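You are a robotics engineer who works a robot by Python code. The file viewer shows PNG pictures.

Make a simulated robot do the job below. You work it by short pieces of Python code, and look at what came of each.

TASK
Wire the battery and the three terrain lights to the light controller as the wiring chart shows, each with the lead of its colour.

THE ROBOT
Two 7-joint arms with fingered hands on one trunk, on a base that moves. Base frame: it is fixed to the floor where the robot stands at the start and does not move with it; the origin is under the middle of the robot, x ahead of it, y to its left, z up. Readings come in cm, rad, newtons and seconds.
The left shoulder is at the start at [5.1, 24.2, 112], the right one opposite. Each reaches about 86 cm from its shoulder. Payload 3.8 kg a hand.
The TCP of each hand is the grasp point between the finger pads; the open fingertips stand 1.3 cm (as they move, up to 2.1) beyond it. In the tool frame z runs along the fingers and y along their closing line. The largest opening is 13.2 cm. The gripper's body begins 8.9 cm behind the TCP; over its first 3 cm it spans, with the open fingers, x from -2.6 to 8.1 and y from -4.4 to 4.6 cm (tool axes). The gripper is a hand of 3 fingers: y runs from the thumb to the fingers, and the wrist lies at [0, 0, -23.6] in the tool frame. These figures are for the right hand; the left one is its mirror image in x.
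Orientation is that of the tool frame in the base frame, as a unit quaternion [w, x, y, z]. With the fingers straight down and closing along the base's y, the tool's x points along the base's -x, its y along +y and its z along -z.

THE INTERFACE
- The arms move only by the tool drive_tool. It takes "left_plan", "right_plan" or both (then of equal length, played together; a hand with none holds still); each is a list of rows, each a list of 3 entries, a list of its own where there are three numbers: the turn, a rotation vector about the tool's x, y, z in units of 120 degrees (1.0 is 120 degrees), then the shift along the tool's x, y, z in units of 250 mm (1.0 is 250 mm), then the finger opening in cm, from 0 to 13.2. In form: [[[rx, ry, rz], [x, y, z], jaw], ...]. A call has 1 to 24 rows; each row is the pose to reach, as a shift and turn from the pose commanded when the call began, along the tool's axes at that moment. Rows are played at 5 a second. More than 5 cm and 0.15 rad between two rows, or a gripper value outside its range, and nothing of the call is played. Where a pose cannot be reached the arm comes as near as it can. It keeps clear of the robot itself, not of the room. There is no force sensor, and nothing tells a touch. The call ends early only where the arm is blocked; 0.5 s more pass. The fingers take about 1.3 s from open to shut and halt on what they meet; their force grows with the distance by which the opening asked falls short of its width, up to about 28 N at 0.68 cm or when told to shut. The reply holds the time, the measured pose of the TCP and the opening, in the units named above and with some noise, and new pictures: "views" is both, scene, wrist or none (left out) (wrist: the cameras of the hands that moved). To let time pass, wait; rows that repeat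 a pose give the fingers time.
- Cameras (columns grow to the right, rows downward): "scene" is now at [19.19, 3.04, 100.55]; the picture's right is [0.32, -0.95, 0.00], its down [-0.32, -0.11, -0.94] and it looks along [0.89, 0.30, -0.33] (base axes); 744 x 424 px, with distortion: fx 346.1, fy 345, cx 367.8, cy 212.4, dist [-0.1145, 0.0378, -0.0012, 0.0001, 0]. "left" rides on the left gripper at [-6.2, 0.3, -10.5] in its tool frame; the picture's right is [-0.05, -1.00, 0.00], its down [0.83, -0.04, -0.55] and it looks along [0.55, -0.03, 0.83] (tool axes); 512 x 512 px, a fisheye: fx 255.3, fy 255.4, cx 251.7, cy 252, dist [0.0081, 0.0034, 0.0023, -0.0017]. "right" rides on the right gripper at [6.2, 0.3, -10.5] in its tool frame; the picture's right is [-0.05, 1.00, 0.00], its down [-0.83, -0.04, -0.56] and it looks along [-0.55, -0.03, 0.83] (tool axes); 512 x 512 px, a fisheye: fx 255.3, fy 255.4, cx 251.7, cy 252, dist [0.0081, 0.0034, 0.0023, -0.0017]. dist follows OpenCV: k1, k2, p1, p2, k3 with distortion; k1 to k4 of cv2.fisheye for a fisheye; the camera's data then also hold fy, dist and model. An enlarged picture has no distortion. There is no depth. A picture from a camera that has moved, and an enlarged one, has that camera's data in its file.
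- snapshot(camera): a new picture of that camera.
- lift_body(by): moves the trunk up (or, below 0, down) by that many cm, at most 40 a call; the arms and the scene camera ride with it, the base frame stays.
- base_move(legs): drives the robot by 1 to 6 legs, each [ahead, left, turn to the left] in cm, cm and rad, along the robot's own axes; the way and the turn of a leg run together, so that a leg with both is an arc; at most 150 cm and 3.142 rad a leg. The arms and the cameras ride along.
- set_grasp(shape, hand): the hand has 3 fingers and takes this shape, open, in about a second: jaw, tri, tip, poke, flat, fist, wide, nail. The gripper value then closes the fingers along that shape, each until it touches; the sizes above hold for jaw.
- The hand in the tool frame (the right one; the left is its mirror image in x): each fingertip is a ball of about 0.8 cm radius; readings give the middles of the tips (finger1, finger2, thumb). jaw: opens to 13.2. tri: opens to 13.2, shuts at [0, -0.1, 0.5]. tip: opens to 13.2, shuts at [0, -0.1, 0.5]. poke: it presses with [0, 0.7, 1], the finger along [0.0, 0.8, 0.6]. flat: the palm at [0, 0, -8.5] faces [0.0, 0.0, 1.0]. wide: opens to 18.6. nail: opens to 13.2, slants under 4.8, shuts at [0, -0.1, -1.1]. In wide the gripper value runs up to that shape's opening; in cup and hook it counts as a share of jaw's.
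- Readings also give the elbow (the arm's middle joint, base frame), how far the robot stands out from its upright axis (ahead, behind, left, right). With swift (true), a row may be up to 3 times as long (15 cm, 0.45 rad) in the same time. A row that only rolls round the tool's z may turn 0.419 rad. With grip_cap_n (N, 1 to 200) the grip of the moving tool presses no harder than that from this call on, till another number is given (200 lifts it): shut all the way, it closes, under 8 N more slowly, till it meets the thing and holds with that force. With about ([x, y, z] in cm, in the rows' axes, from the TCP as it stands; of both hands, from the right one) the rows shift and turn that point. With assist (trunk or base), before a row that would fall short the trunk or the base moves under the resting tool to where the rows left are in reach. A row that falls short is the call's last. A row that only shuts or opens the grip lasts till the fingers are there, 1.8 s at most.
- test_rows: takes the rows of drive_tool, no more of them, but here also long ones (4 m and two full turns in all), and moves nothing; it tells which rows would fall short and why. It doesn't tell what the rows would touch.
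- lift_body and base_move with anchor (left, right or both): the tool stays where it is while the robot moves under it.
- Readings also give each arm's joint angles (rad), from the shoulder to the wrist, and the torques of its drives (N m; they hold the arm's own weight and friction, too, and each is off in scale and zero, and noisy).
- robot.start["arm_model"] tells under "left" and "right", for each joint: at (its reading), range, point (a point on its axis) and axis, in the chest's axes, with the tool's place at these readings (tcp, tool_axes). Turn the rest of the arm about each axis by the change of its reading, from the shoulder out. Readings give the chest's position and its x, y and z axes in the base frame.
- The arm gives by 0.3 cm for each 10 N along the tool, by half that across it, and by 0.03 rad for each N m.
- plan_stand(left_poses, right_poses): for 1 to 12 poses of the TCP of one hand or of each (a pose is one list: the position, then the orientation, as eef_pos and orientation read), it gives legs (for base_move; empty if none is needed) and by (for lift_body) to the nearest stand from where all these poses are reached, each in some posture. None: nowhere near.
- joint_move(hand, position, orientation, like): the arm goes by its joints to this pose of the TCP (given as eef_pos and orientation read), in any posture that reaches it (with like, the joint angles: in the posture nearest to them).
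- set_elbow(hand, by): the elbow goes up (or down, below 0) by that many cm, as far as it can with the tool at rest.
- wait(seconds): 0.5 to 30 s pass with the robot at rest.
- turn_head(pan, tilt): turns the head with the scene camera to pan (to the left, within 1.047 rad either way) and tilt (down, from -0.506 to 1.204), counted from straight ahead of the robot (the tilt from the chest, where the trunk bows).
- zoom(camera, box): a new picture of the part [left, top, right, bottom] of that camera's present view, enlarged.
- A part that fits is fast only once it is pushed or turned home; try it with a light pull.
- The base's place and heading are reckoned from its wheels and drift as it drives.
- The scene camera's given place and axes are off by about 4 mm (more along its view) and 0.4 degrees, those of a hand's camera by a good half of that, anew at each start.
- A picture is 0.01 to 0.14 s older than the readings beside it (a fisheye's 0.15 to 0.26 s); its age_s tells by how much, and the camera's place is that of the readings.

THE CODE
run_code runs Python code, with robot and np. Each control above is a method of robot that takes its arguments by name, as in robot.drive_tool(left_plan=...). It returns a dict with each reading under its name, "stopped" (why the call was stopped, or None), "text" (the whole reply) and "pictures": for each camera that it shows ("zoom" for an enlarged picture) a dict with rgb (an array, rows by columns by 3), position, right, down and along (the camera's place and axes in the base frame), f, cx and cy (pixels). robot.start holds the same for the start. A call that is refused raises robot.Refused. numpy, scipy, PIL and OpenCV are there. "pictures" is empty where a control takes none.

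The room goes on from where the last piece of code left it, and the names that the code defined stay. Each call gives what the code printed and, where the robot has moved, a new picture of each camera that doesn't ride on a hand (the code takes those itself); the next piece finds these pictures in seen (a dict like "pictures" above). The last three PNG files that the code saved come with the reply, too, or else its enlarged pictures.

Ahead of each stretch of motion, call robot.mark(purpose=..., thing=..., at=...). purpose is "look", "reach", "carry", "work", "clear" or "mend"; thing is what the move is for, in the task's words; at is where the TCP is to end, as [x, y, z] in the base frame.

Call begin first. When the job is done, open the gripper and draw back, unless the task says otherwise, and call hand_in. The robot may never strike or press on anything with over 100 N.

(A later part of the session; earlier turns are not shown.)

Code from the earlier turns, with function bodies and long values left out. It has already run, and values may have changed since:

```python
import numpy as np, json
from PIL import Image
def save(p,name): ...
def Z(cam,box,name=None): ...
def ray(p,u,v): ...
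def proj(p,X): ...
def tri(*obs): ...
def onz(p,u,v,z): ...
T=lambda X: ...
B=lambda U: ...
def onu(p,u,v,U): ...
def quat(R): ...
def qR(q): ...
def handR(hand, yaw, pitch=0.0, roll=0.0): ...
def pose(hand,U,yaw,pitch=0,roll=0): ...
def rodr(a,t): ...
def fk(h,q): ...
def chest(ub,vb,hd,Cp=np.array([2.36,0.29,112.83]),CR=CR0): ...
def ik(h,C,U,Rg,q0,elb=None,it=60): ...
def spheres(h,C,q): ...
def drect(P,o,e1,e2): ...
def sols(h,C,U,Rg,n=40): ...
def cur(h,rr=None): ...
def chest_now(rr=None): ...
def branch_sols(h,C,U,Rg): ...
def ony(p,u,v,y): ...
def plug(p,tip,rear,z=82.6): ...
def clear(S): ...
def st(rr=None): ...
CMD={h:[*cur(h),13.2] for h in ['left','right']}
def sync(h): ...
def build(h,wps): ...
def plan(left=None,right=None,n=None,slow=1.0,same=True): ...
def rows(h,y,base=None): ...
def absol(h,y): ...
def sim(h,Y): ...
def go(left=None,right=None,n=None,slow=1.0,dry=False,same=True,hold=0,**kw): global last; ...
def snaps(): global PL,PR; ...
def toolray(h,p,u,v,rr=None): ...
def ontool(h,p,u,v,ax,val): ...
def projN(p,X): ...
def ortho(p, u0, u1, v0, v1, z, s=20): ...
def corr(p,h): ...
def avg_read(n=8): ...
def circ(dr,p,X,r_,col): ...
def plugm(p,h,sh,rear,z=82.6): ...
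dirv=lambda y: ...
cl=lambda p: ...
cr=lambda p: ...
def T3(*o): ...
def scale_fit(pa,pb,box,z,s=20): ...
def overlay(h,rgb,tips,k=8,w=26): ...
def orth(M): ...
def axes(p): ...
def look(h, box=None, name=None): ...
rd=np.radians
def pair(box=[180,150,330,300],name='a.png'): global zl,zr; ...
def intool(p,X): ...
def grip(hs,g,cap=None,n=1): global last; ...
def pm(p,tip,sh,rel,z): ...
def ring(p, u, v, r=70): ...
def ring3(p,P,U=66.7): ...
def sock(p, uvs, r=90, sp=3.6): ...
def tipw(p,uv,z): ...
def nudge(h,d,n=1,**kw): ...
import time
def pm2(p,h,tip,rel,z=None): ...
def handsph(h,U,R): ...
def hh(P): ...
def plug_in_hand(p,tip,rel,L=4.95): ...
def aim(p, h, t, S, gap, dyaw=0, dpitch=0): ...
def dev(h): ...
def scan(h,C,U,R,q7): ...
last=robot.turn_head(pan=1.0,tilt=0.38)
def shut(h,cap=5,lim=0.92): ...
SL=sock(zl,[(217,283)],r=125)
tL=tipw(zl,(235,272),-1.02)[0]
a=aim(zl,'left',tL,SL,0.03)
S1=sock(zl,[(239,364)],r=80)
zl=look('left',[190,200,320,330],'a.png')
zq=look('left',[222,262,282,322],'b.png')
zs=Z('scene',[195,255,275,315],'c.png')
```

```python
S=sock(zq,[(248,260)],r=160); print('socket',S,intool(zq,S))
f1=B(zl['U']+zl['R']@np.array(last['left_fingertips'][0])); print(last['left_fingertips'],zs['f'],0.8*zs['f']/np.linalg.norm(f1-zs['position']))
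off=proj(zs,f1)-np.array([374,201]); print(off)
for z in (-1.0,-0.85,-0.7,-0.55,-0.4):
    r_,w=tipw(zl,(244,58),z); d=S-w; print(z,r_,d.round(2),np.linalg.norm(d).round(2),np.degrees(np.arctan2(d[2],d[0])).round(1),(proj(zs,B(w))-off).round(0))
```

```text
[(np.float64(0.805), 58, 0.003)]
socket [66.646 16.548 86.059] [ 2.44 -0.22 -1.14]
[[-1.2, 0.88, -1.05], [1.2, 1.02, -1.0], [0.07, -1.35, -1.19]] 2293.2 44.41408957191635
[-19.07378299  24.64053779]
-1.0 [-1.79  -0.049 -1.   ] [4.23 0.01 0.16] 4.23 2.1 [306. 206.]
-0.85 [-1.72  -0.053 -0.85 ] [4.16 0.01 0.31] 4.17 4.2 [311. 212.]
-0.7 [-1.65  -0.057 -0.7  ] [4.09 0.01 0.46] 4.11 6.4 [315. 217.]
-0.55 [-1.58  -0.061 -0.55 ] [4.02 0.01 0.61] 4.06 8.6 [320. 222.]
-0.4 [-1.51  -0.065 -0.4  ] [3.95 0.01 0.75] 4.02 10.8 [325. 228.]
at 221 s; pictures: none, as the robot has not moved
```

```python
t=intool(zq,S); U,R=CMD['left'][:2]
D=rodr(np.array([0,-1.,0]),rd(-7)); piv=U+R@t; U2=piv-D@R@t; print((U2-U).round(2))
go([(U2+[0,0,0.08],D@R)],n=3); dev('left')
go([(CMD['left'][0]+[0.7,0,0],)],n=4); dev('left'); time.sleep(0.4)
zl=look('left',[190,200,320,330],'a.png'); zs=Z('scene',[195,255,275,315],'c.png')
```

```text
[-0.12  0.    0.31]
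left pos dev [-0.18 -0.16  0.28] rot dev deg (u,v,z) [-0.25 -0.06 -0.2 ] hand pitch -6.9 yaw -2.2 wrist [-0.67, 0.18, -0.04] gap 0.41
left pos dev [-0.49 -0.2   0.18] rot dev deg (u,v,z) [-0.23  0.05 -0.09] hand pitch -7.0 yaw -2.1 wrist [-1.37, 0.65, -0.13] gap 0.34
at 223 s; pictures: scene, a.png, c.png
```

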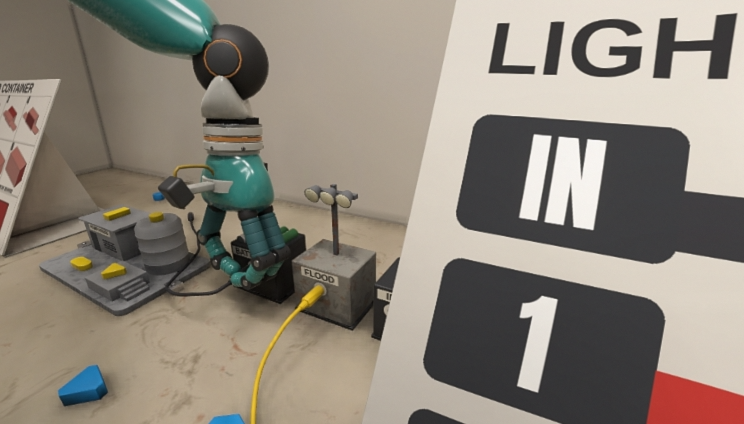

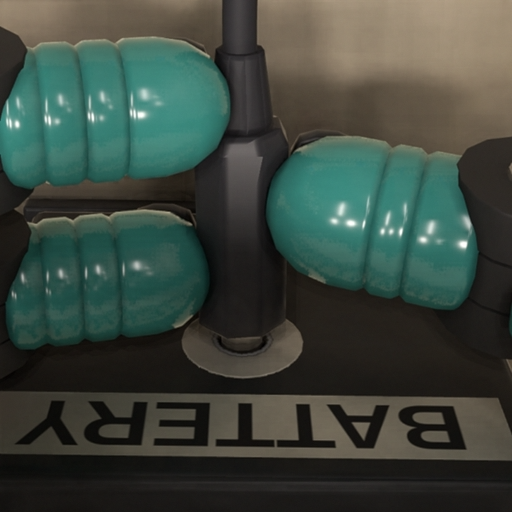

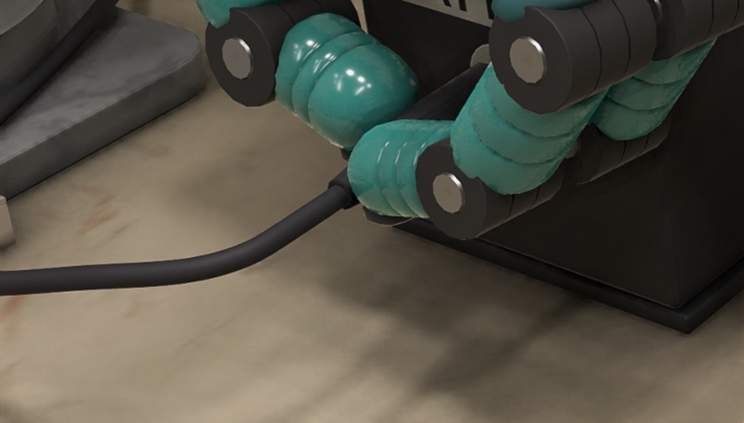

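```python
nudge('left',[-0.42,0,0],n=1); dev('left'); time.sleep(0.3)
zq=look('left',[222,255,282,315]); o,d=ray(zl,242,343); c=proj(zq,o+13*d); S=sock(zq,[c],r=160); print(S,intool(zq,S))
grip(['left'],1.8,16); print(last['left_finger_gap'])
R2=handR('left',rd(-1)); U2=S-R2@np.array([2.75,-0.15,-1.22]); print((U2-CMD['left'][0]).round(2))
go([(U2,R2,1.8)],n=3); dev('left'); time.sleep(0.4)
zl=look('left',[190,200,320,330],'a.png'); zs=Z('scene',[195,255,275,315],'c.png')
```

```text
left pos dev [-0.1  -0.17  0.19] rot dev deg (u,v,z) [-0.28 -0.29 -0.31] hand pitch -6.7 yaw -2.4 wrist [-0.59, -0.15, -0.1] gap 0.34
[(np.float64(0.906), 12, 0.012)]
[65.848 16.648 88.049] [ 1.14 -0.26 -2.91]
1.8
[-1.27  0.13  1.53]
left pos dev [-0.06  0.07  0.26] rot dev deg (u,v,z) [-0.35 -0.08  0.04] hand pitch 0.1 yaw -1.0 wrist [0.03, 0.11, -0.15] gap 1.88
at 226 s; pictures: scene, a.png, c.png
```

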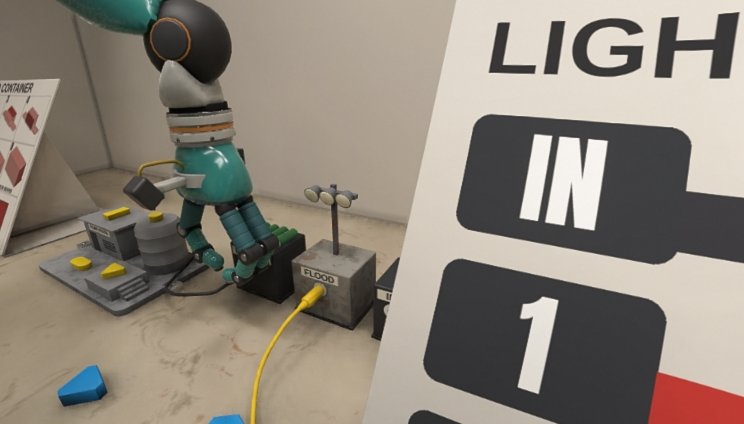

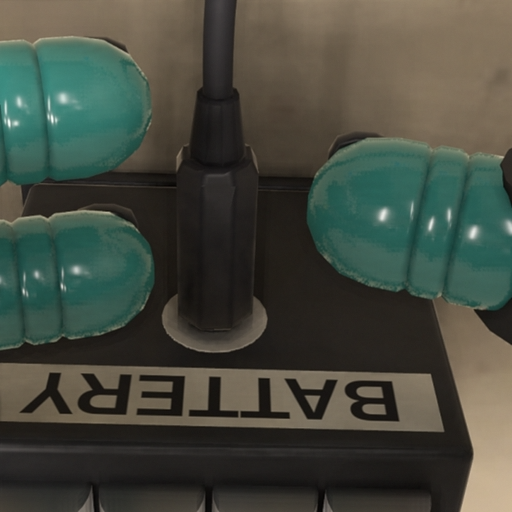

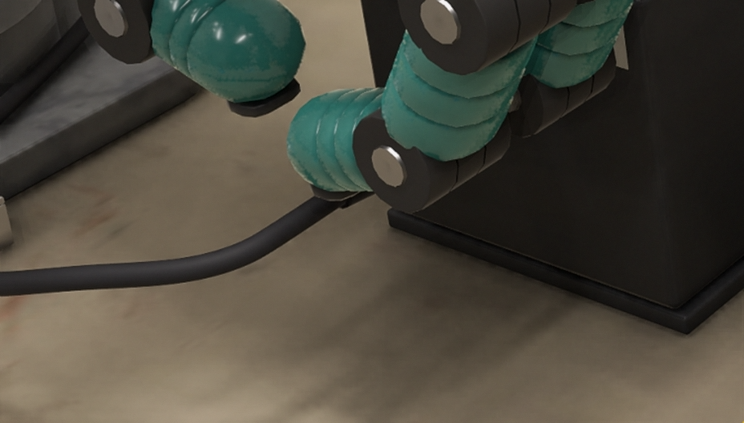

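```python
S=sock(zl,[(214,318)],r=70); print(S,intool(zl,S))
if np.linalg.norm(S-np.array([66.62,16.5,86.05]))>0.6: S=np.array([66.62,16.45,86.0]); print('fallback')
for z in (86.1,85.9,85.7):
    w=T(onz(zl,218,94,z)); print(w,(S-w).round(2))
U2=S-R2@np.array([2.75,-0.15,-1.22]); print((U2-CMD['left'][0]).round(2))
go([(U2,R2,1.8)],n=3); dev('left'); time.sleep(0.4)
zl=look('left',[190,200,320,330],'a.png')
```

```text
[(np.float64(0.827), 59, 0.004)]
[66.378 16.35  86.207] [3.28 0.13 0.63]
[62.65 16.33 86.1 ] [3.73 0.02 0.11]
[62.75 16.32 85.9 ] [3.63 0.03 0.31]
[62.85 16.33 85.7 ] [3.53 0.02 0.51]
[ 0.53 -0.3  -1.84]
left pos dev [-0.08 -0.    0.33] rot dev deg (u,v,z) [-0.34  0.03  0.04] hand pitch -0.0 yaw -1.0 wrist [-0.05, 0.1, -0.16] gap 1.88
at 227 s; pictures: scene, a.png
```

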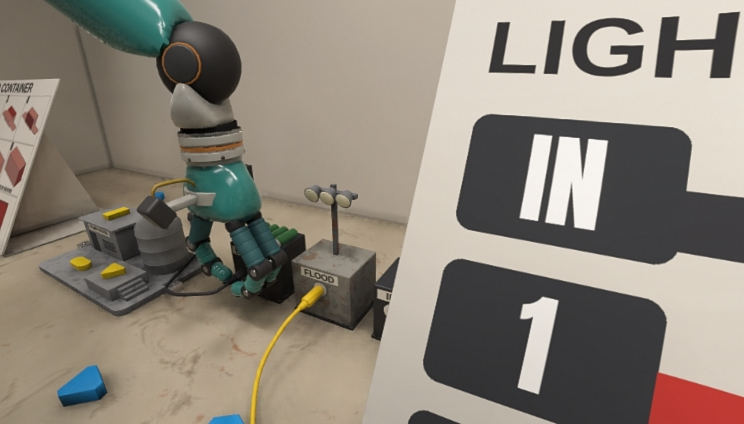

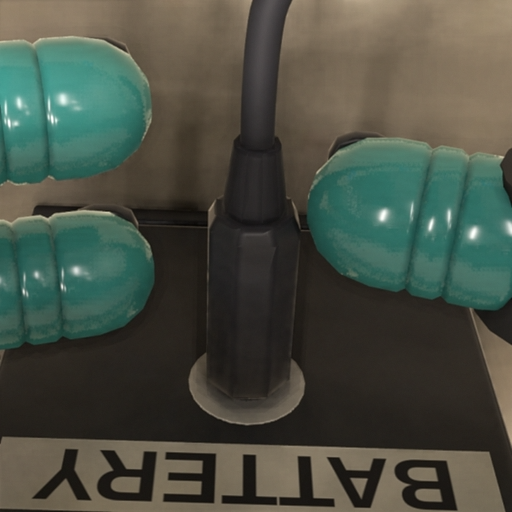

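```python
import time, inspect
print(CMD['left'][0], CMD['left'][2])
st()
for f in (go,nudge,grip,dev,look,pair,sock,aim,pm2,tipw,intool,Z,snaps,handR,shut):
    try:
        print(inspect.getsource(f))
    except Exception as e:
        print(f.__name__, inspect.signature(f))
zl=look('left',[190,200,320,330],'zl')
```

```text
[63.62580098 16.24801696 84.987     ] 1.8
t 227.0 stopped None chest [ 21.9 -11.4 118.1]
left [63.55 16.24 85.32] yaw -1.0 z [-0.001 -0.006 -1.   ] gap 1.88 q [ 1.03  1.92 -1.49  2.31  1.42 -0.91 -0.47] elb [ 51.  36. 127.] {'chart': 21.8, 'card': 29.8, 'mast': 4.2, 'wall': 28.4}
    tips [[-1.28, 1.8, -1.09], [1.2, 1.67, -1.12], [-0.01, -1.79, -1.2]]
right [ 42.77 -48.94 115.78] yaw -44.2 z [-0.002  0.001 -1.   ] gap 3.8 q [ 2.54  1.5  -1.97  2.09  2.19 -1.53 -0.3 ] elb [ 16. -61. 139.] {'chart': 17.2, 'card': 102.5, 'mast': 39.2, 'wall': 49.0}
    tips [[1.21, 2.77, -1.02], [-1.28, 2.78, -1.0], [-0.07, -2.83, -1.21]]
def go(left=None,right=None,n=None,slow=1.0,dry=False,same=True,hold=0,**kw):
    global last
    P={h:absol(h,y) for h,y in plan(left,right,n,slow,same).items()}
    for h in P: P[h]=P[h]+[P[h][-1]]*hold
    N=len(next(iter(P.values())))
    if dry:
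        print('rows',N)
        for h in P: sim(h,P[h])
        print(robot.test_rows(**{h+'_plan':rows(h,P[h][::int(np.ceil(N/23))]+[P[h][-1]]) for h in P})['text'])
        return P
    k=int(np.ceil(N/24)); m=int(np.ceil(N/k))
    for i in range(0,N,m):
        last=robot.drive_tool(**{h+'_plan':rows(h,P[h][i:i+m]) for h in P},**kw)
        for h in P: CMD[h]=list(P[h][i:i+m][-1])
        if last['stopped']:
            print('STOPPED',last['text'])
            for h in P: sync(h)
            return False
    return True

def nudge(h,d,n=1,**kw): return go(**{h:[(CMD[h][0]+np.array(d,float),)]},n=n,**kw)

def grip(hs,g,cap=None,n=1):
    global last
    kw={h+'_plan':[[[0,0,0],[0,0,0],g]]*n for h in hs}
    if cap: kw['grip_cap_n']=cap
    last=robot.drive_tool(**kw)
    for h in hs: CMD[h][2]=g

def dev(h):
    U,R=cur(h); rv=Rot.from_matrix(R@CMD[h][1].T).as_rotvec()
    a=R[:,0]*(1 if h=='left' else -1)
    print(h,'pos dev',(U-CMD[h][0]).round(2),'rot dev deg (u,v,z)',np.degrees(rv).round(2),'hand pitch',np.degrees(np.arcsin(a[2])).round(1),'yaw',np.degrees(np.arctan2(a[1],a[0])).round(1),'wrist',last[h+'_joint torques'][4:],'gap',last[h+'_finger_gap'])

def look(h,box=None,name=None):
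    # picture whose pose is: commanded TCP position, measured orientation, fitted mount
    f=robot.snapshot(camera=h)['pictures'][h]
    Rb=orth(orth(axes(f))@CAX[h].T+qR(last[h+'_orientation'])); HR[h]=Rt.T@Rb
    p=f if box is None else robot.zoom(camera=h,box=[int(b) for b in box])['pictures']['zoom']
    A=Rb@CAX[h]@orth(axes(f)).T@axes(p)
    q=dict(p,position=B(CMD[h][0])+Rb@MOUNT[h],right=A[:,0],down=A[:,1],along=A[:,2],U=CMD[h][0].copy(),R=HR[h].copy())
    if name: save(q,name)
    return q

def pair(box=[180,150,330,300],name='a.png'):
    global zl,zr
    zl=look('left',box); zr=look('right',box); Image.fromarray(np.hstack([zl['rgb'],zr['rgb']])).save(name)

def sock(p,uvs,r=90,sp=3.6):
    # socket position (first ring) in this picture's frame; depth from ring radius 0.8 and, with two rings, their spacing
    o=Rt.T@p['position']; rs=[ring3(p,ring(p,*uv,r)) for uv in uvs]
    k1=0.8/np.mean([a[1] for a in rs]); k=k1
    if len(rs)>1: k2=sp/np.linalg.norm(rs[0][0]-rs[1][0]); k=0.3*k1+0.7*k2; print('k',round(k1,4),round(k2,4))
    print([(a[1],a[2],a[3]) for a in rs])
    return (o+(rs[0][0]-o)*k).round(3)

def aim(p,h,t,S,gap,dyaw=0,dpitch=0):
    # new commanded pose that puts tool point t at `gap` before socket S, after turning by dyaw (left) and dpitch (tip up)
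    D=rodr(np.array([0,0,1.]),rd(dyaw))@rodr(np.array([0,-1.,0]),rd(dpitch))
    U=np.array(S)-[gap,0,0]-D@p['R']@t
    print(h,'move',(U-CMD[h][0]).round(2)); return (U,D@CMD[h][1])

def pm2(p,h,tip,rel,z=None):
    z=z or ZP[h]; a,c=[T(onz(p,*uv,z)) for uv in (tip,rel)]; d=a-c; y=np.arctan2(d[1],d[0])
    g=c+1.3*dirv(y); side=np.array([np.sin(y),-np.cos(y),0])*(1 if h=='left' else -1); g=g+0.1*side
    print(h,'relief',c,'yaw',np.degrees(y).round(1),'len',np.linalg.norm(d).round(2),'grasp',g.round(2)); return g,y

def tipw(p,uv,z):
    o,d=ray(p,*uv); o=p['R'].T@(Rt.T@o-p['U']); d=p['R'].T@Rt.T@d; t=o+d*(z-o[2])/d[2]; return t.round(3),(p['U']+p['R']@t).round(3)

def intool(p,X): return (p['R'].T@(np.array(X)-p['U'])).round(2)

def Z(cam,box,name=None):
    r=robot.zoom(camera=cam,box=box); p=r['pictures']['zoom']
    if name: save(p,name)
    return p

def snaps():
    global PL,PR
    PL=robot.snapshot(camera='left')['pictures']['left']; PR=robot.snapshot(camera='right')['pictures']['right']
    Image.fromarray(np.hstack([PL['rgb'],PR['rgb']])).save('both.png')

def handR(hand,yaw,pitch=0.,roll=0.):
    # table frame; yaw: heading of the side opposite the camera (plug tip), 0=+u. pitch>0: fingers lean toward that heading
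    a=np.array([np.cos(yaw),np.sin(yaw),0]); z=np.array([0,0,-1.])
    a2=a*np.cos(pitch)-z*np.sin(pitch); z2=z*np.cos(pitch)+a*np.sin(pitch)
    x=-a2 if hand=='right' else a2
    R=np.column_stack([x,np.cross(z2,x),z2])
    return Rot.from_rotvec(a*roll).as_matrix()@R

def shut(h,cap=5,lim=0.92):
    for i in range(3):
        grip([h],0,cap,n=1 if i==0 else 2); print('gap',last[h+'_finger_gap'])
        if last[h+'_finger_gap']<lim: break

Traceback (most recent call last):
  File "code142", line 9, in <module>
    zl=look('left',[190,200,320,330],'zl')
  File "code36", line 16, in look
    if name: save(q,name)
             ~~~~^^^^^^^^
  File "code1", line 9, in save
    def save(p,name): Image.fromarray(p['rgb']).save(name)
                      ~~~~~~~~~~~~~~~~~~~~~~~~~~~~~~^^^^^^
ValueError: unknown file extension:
at 227 s; pictures: 651_zoom.png
```

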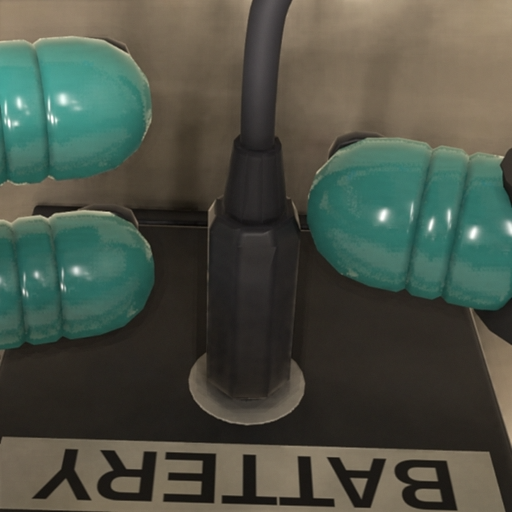

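```python
robot.mark(purpose="work",thing="black lead plug in BATTERY",at=list(B(CMD['left'][0]+[1.2,0.2,0])))
nudge('left',[0.25,0.2,0],n=1)
grip(['left'],0,16,n=2)
dev('left')
time.sleep(0.4)
zl=look('left',[190,200,320,330],'zl.png')
```

```text
left pos dev [-0.11 -0.27  0.17] rot dev deg (u,v,z) [-0.46  0.04 -0.08] hand pitch -0.0 yaw -1.1 wrist [-0.17, 0.0, -0.12] gap 0.56
at 229 s; pictures: scene, zl.png
```

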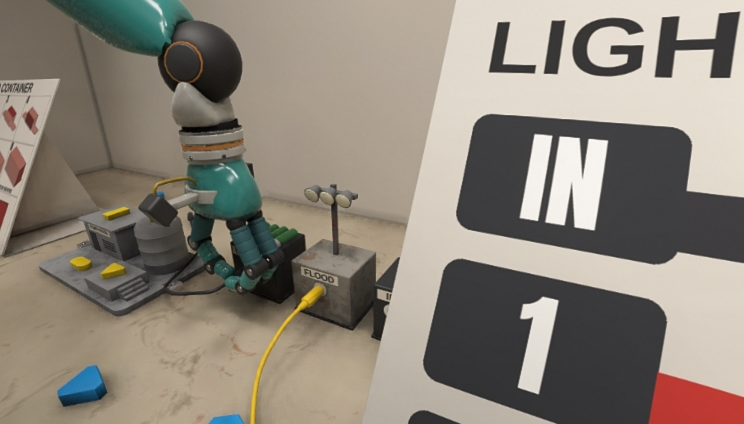

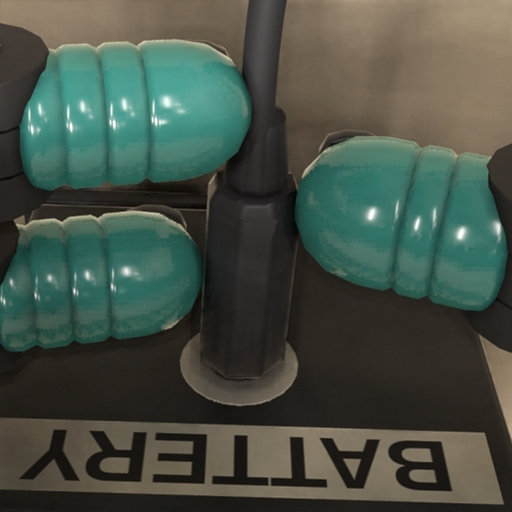

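```python
nudge('left',[0.6,0,0],n=2); dev('left')
time.sleep(0.4); a=look('left',[190,200,320,330])
nudge('left',[0.4,0,0],n=1); dev('left')
time.sleep(0.4); zl=look('left',[190,200,320,330])
Image.fromarray(np.hstack([a['rgb'],zl['rgb']])).save('a.png')
```

```text
left pos dev [-0.46 -0.16  0.24] rot dev deg (u,v,z) [-0.32  0.26 -0.08] hand pitch -0.3 yaw -1.1 wrist [-1.72, 0.69, -0.04] gap 0.34
left pos dev [-0.88 -0.2   0.28] rot dev deg (u,v,z) [-0.31  0.37  0.15] hand pitch -0.4 yaw -0.9 wrist [-2.64, 1.56, -0.12] gap 0.33
at 230 s; pictures: scene, a.png
```

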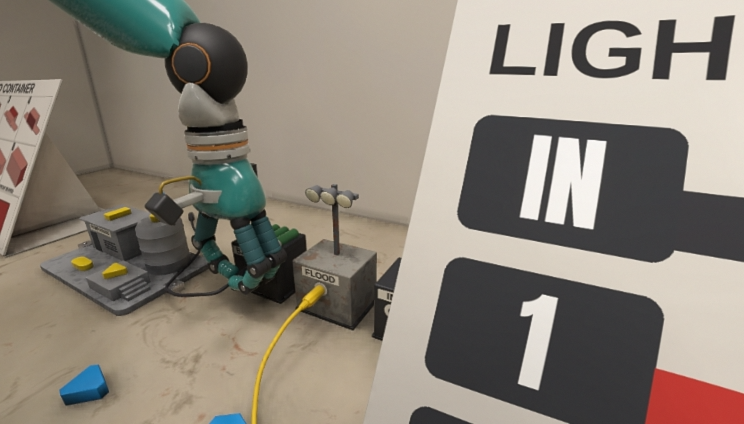

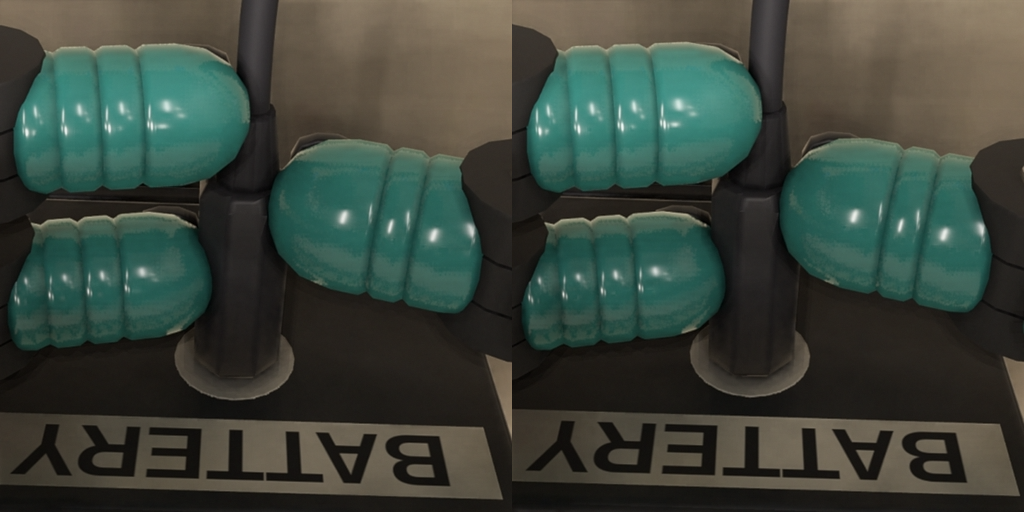

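```python
a=look('left',[225,270,275,320])
b=Z('scene',[200,240,300,320])
print(a['rgb'].shape,b['rgb'].shape)
save(a,'a.png'); save(b,'b.png')
print(last['text'])
```

```text
(512, 512, 3) (423, 744, 3)
time: 230.3
left_eef_pos: [60.56, 26.3, 85.27]
left_orientation: [0.003, 0.997, 0.073, -0.003]
left_finger_gap: 0.33
left_shape: nail
left_fingertips: [[-1.14, 0.69, -1.05], [1.23, 0.94, -1.12], [-0.03, -1.32, -1.26]]
left_joint angles: [1.033, 1.906, -1.487, 2.276, 1.454, -0.92, -0.497]
left_joint torques: [9.27, 9.38, 8.14, -5.7, -2.64, 1.56, -0.12]
left_elbow: [44.75, 43.57, 126.92]
right_eef_pos: [49.91, -41.42, 115.86]
right_orientation: [0.0, 0.301, 0.954, 0.0]
right_finger_gap: 3.8
right_shape: nail
right_fingertips: [[1.21, 2.77, -1.02], [-1.28, 2.78, -1.0], [-0.07, -2.83, -1.21]]
right_joint angles: [2.538, 1.503, -1.97, 2.093, 2.192, -1.529, -0.302]
right_joint torques: [9.19, -3.74, 5.14, -3.02, 0.03, -0.09, 0.03]
right_elbow: [25.05, -57.75, 138.88]
left joints allow a turn about the tool's z of: [2.443, -3.491]
trunk travel left (down, up): [-47.8, 0.3]
robot x, y, heading: [24.58, -7.9, -0.274]
stands out: [38.3, 28.0, 62.4, 55.5]
chest position: [23.17, -7.67, 118.03]
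chest axes: [[0.9542, -0.2667, -0.1359], [0.2693, 0.9631, 0.0008], [0.1306, -0.0374, 0.9907]]
head pan, tilt: [0.901, 0.38]
at 230 s; pictures: a.png, b.png
```

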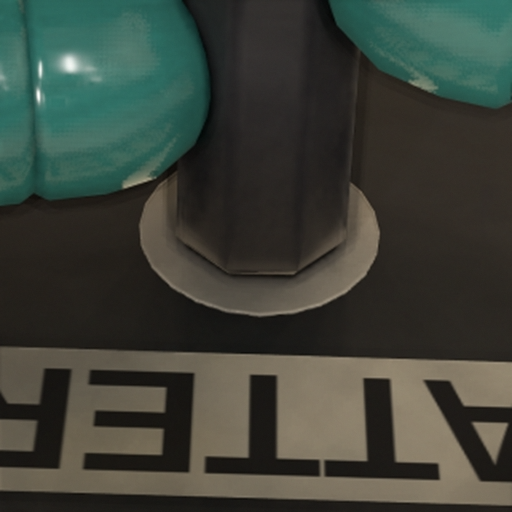

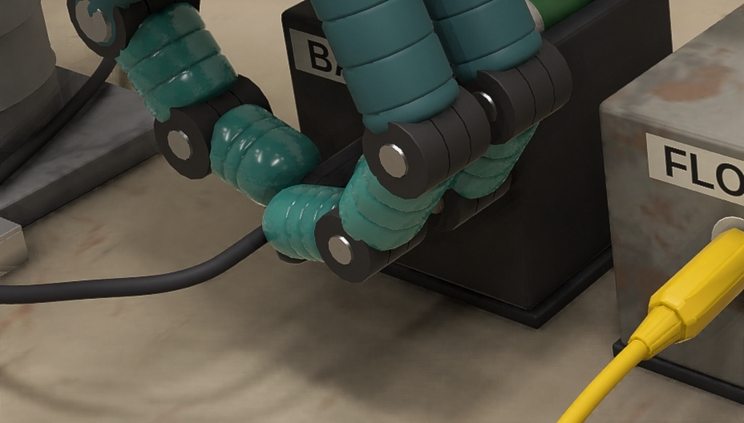

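```python
import os,glob
print(os.getcwd()); fs=sorted(glob.glob('*'),key=os.path.getmtime); print(fs[-60:])
f=look('left',None,'full.png')
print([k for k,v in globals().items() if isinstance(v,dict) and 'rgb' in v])
```

```text
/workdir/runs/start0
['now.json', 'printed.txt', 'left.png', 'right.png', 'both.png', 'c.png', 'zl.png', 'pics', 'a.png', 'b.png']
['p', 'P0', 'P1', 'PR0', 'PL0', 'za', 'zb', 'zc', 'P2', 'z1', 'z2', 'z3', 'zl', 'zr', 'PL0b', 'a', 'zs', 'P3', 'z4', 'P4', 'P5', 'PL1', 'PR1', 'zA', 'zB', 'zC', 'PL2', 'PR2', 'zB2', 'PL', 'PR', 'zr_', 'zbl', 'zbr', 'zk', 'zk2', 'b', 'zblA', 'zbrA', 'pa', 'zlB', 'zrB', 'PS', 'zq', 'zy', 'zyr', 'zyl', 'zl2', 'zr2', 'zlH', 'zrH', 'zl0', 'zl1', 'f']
at 230 s; pictures: full.png
```

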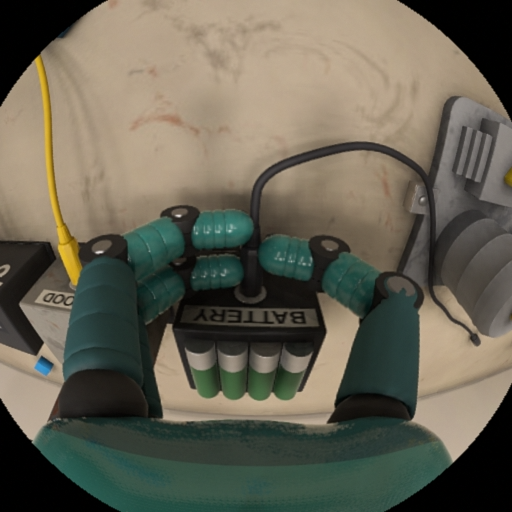

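```python
fs=sorted(glob.glob('pics/*')); print(len(fs)); 
zs_=[x for x in fs if 'zoom' in x and x.endswith('png')]
print(len(zs_), zs_[:3], zs_[-3:])
from PIL import ImageDraw
def sheet(files,name,w=160,cols=10):
    rows_=int(np.ceil(len(files)/cols)); im=Image.new('RGB',(w*cols,w*rows_))
    for i,x in enumerate(files):
        t=Image.open(x).convert('RGB').resize((w,w)); d=ImageDraw.Draw(t); d.text((2,2),os.path.basename(x)[:4],fill=(255,0,255)); im.paste(t,((i%cols)*w,(i//cols)*w))
    im.save(name)
zs_=sorted(zs_,key=lambda x:int(os.path.basename(x).split('_')[0]))
sheet(zs_[-210:-140],'s1.png'); sheet(zs_[-140:-70],'s2.png'); sheet(zs_[-70:],'s3.png')
```

```text
1002
179 ['pics/004_zoom.png', 'pics/005_zoom.png', 'pics/010_zoom.png'] ['pics/662_zoom.png', 'pics/665_zoom.png', 'pics/666_zoom.png']
at 230 s; pictures: s1.png, s2.png, s3.png
```

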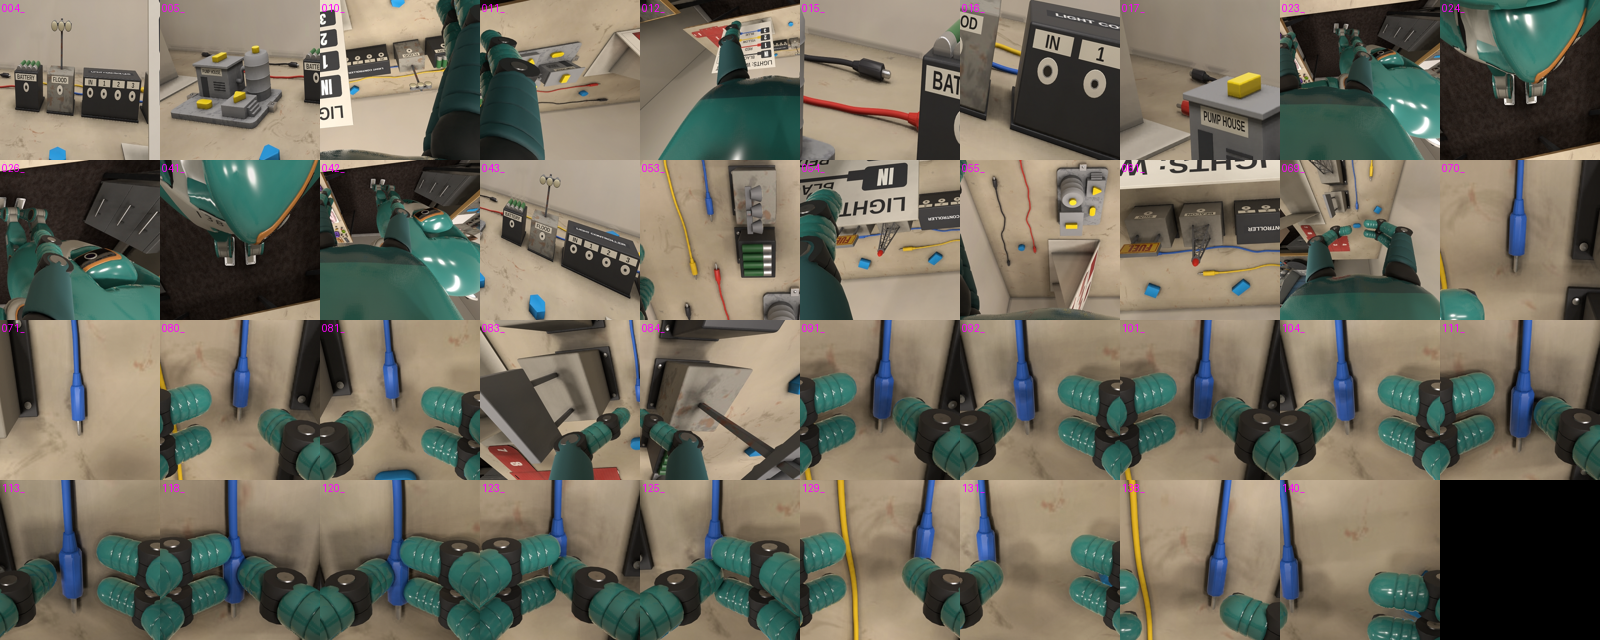

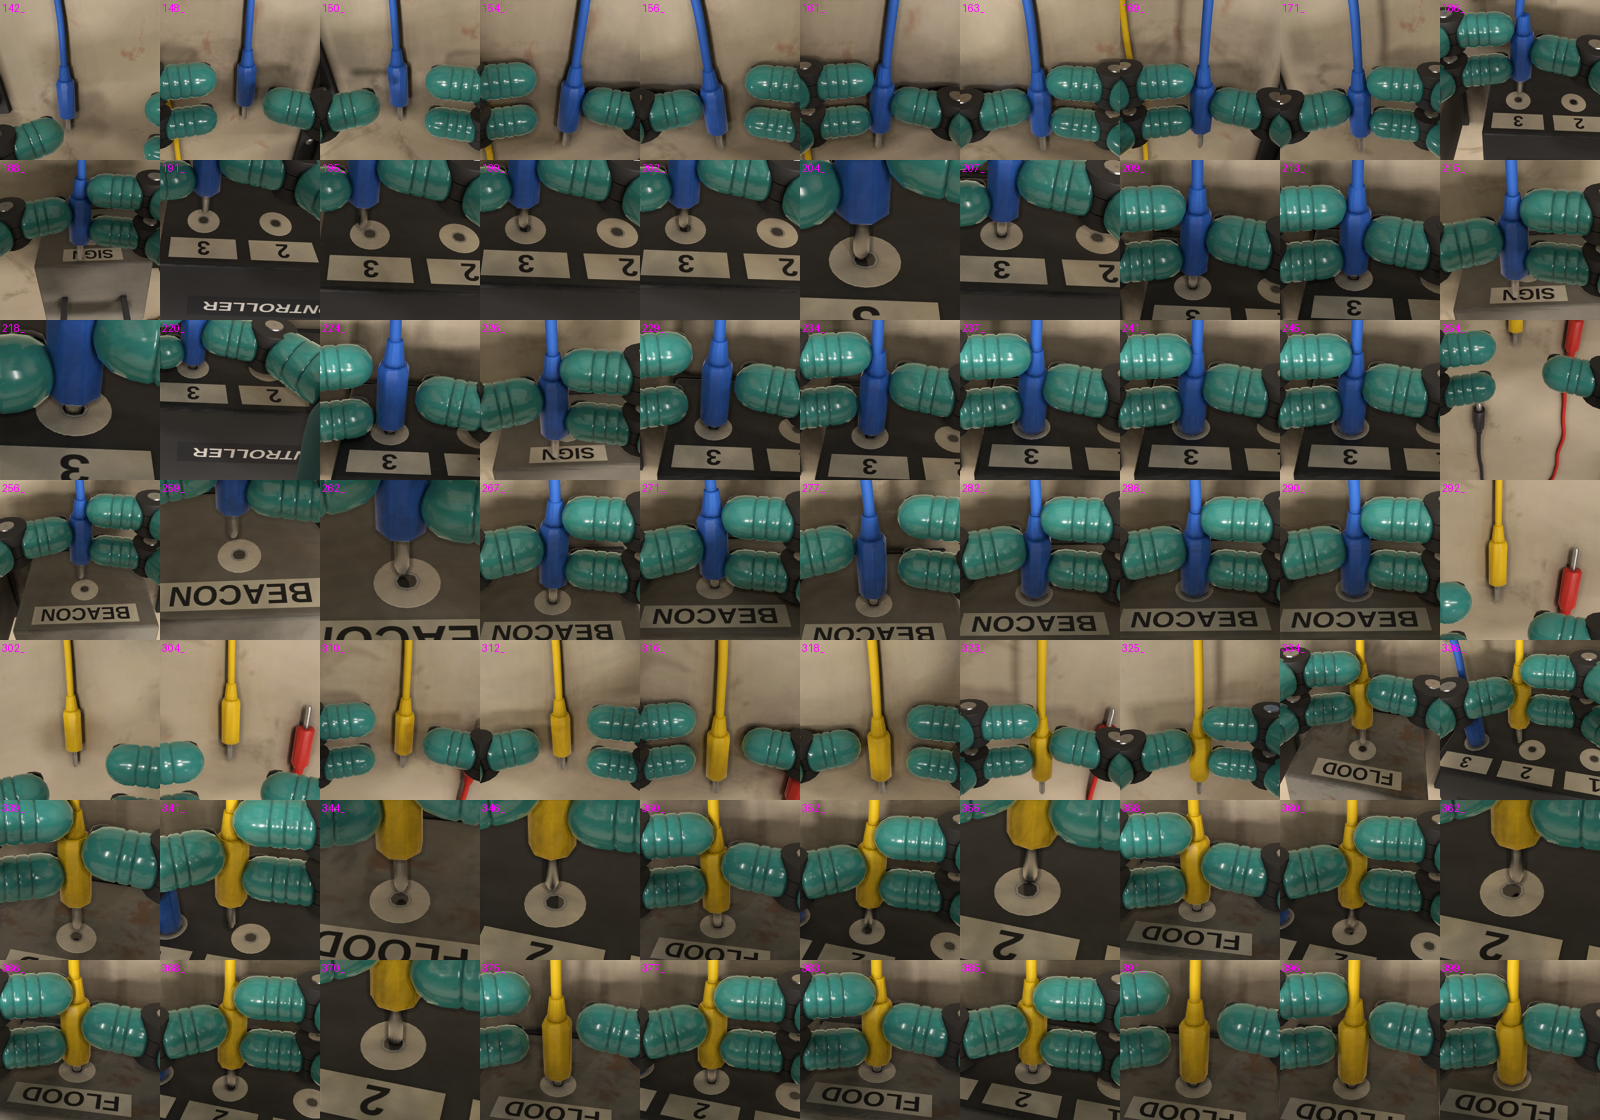

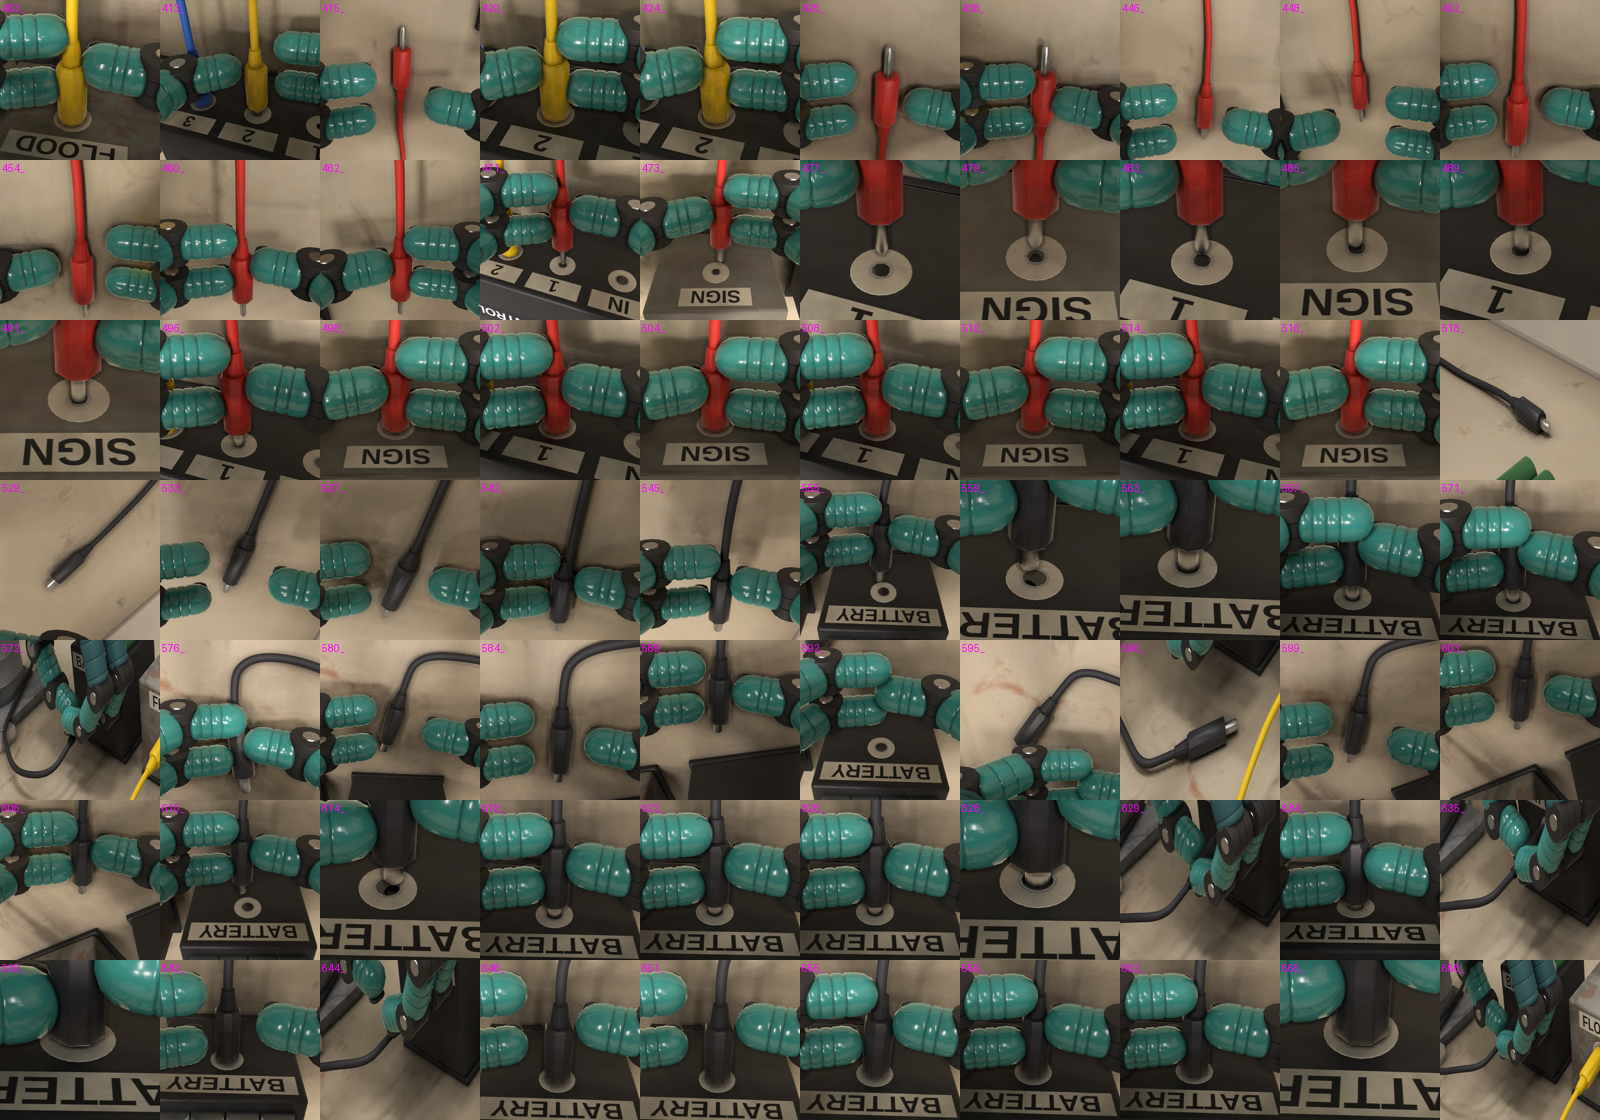

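```python
ids=['245','290','403','424','514','516','651','659','662']
ims=[]
for i in ids:
    x=[y for y in zs_ if os.path.basename(y).startswith(i)]
    if not x: print('no',i); continue
    im=Image.open(x[0]).convert('RGB').crop((150,280,350,440)).resize((500,400),Image.LANCZOS); ImageDraw.Draw(im).text((4,4),i,fill=(255,0,255)); ims.append(np.array(im))
while len(ims)%3: ims.append(np.zeros_like(ims[0]))
Image.fromarray(np.vstack([np.hstack(ims[i:i+3]) for i in range(0,len(ims),3)])).save('a.png')
```

```text
at 230 s; pictures: a.png
```

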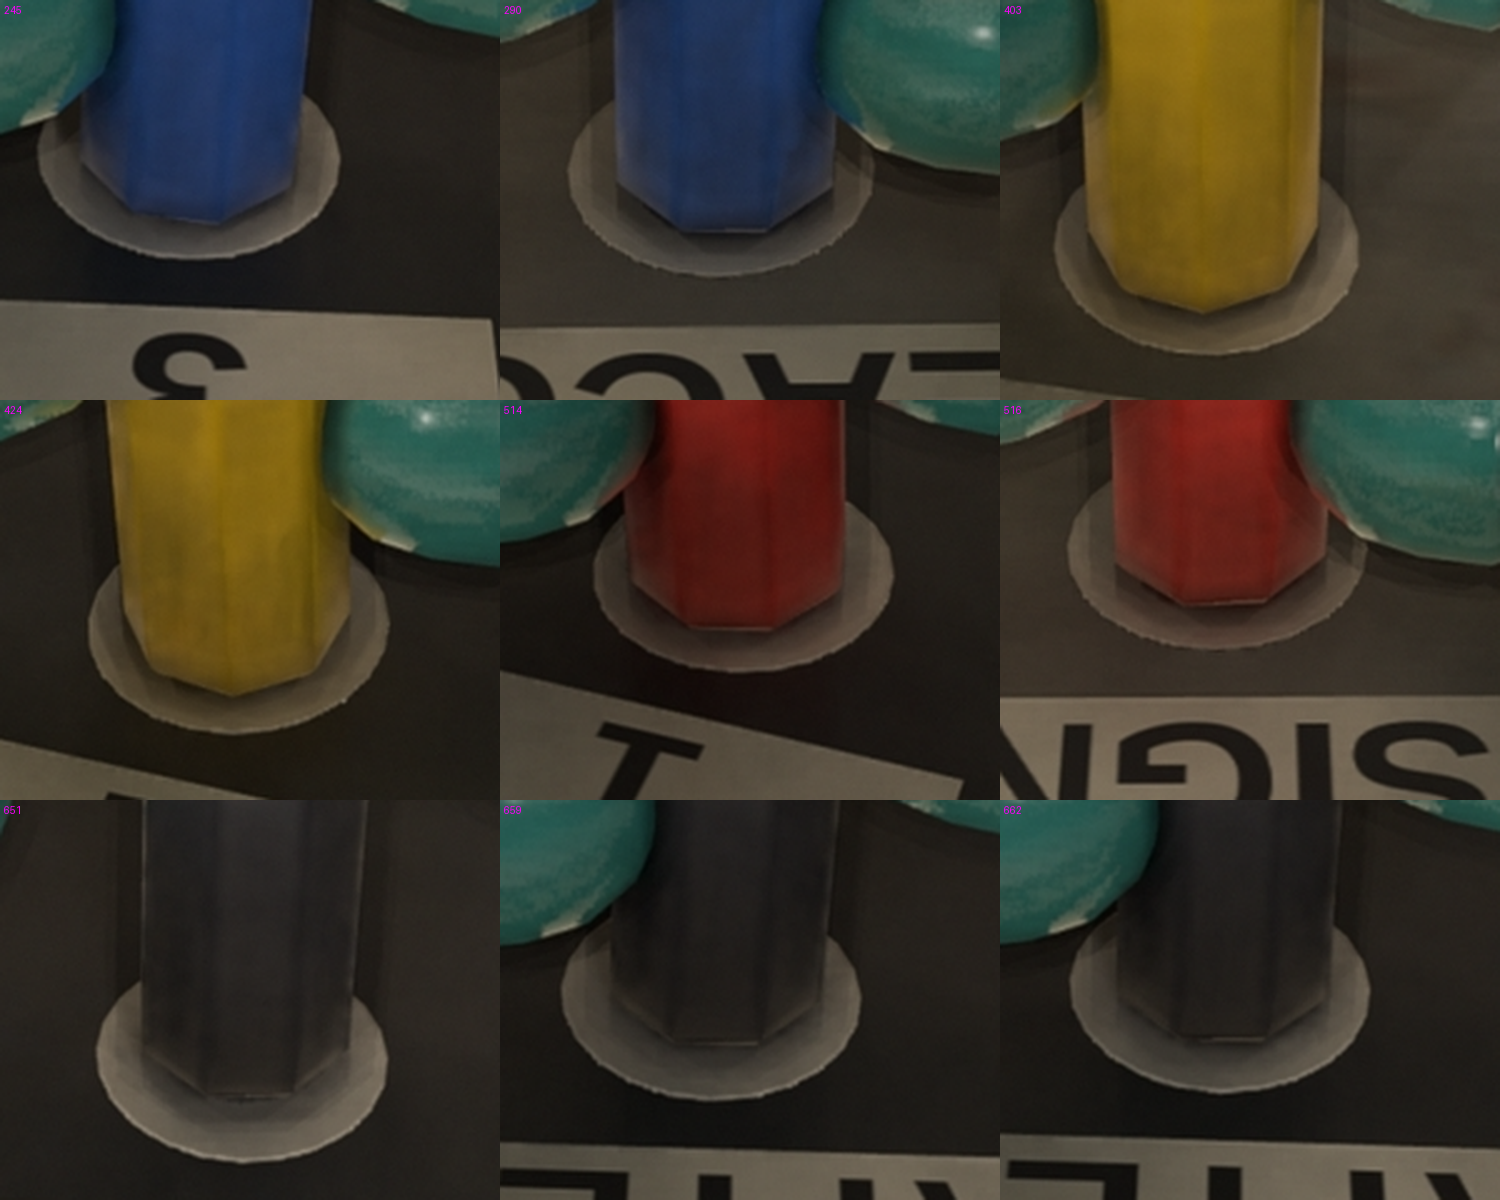

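```python
nudge('left',[-1.2,0,0],n=3); dev('left')
time.sleep(0.4); zl=look('left',[190,200,320,330],'zl.png')
```

```text
left pos dev [ 0.35 -0.1   0.19] rot dev deg (u,v,z) [-0.36 -0.2   0.04] hand pitch 0.2 yaw -1.0 wrist [0.26, -0.32, -0.02] gap 0.29
at 231 s; pictures: scene, zl.png
```

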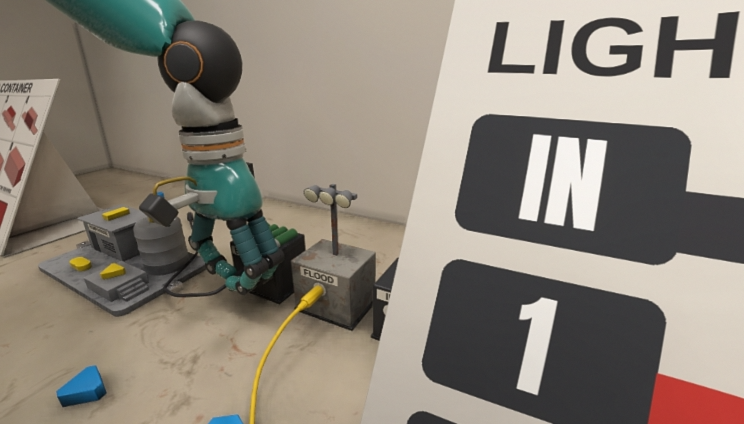

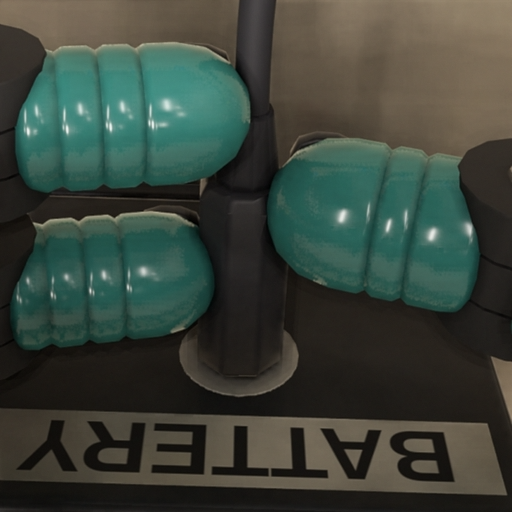

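```python
nudge('left',[-0.15,0,0],n=1); dev('left')
time.sleep(0.4); zl=look('left',[190,200,320,330],'zl.png')
f=look('left',None)
zb=look('left',[420,290,512,382],'b.png')
zs=Z('scene',[160,190,220,240],'c.png')
```

```text
left pos dev [ 0.46 -0.09  0.21] rot dev deg (u,v,z) [-0.36 -0.2  -0.08] hand pitch 0.2 yaw -1.1 wrist [0.83, -0.65, -0.18] gap 0.29
at 232 s; pictures: scene, zl.png, b.png, c.png
```

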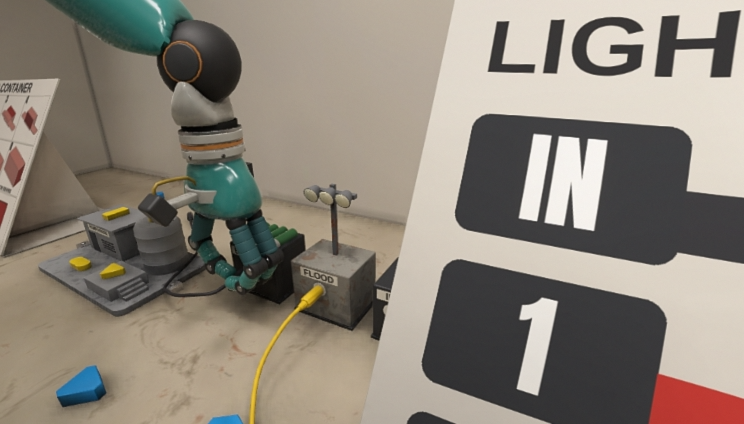

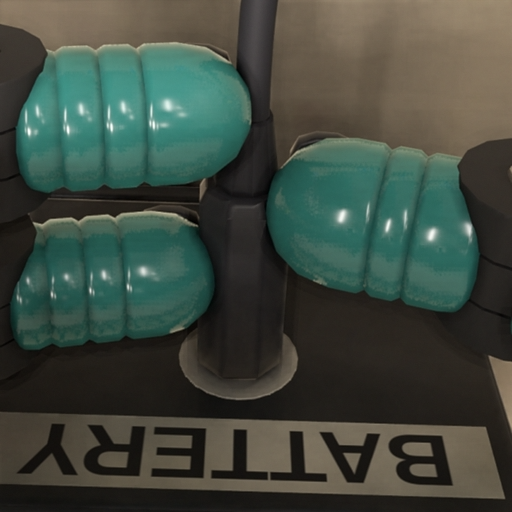

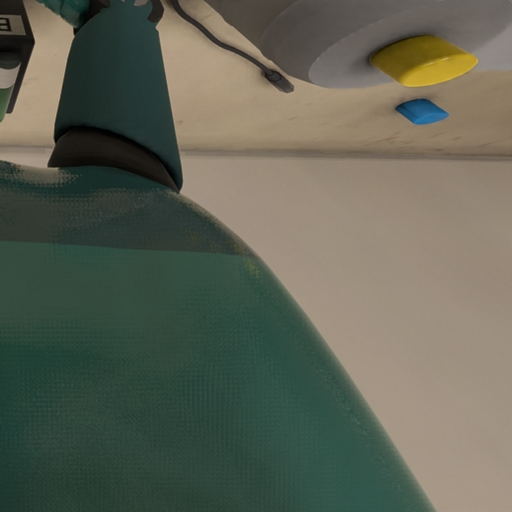

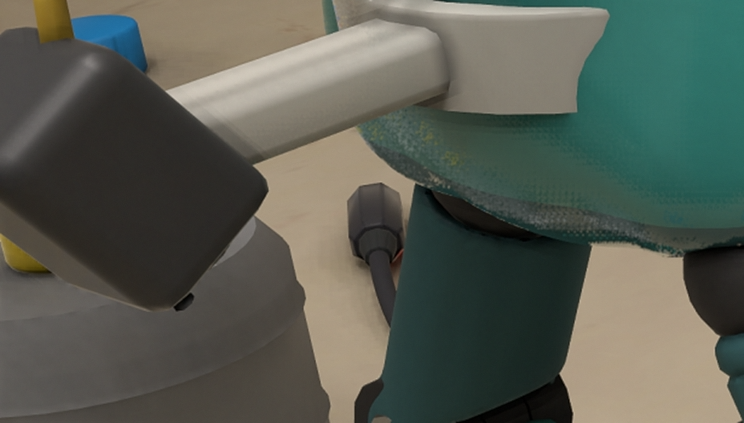

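```python
for uv in [(266,72),(292,91)]: print(T(onz(zb,*uv,82.6)))
for uv in [(380,258),(374,203)]: print(T(onz(zs,*uv,82.6)))
zb2=look('left',[445,305,505,365],'b.png')
```

```text
[76.94 43.41 82.6 ]
[79.75 47.81 82.6 ]
[78.46 43.92 82.6 ]
[80.6  46.98 82.6 ]
at 232 s; pictures: b.png
```

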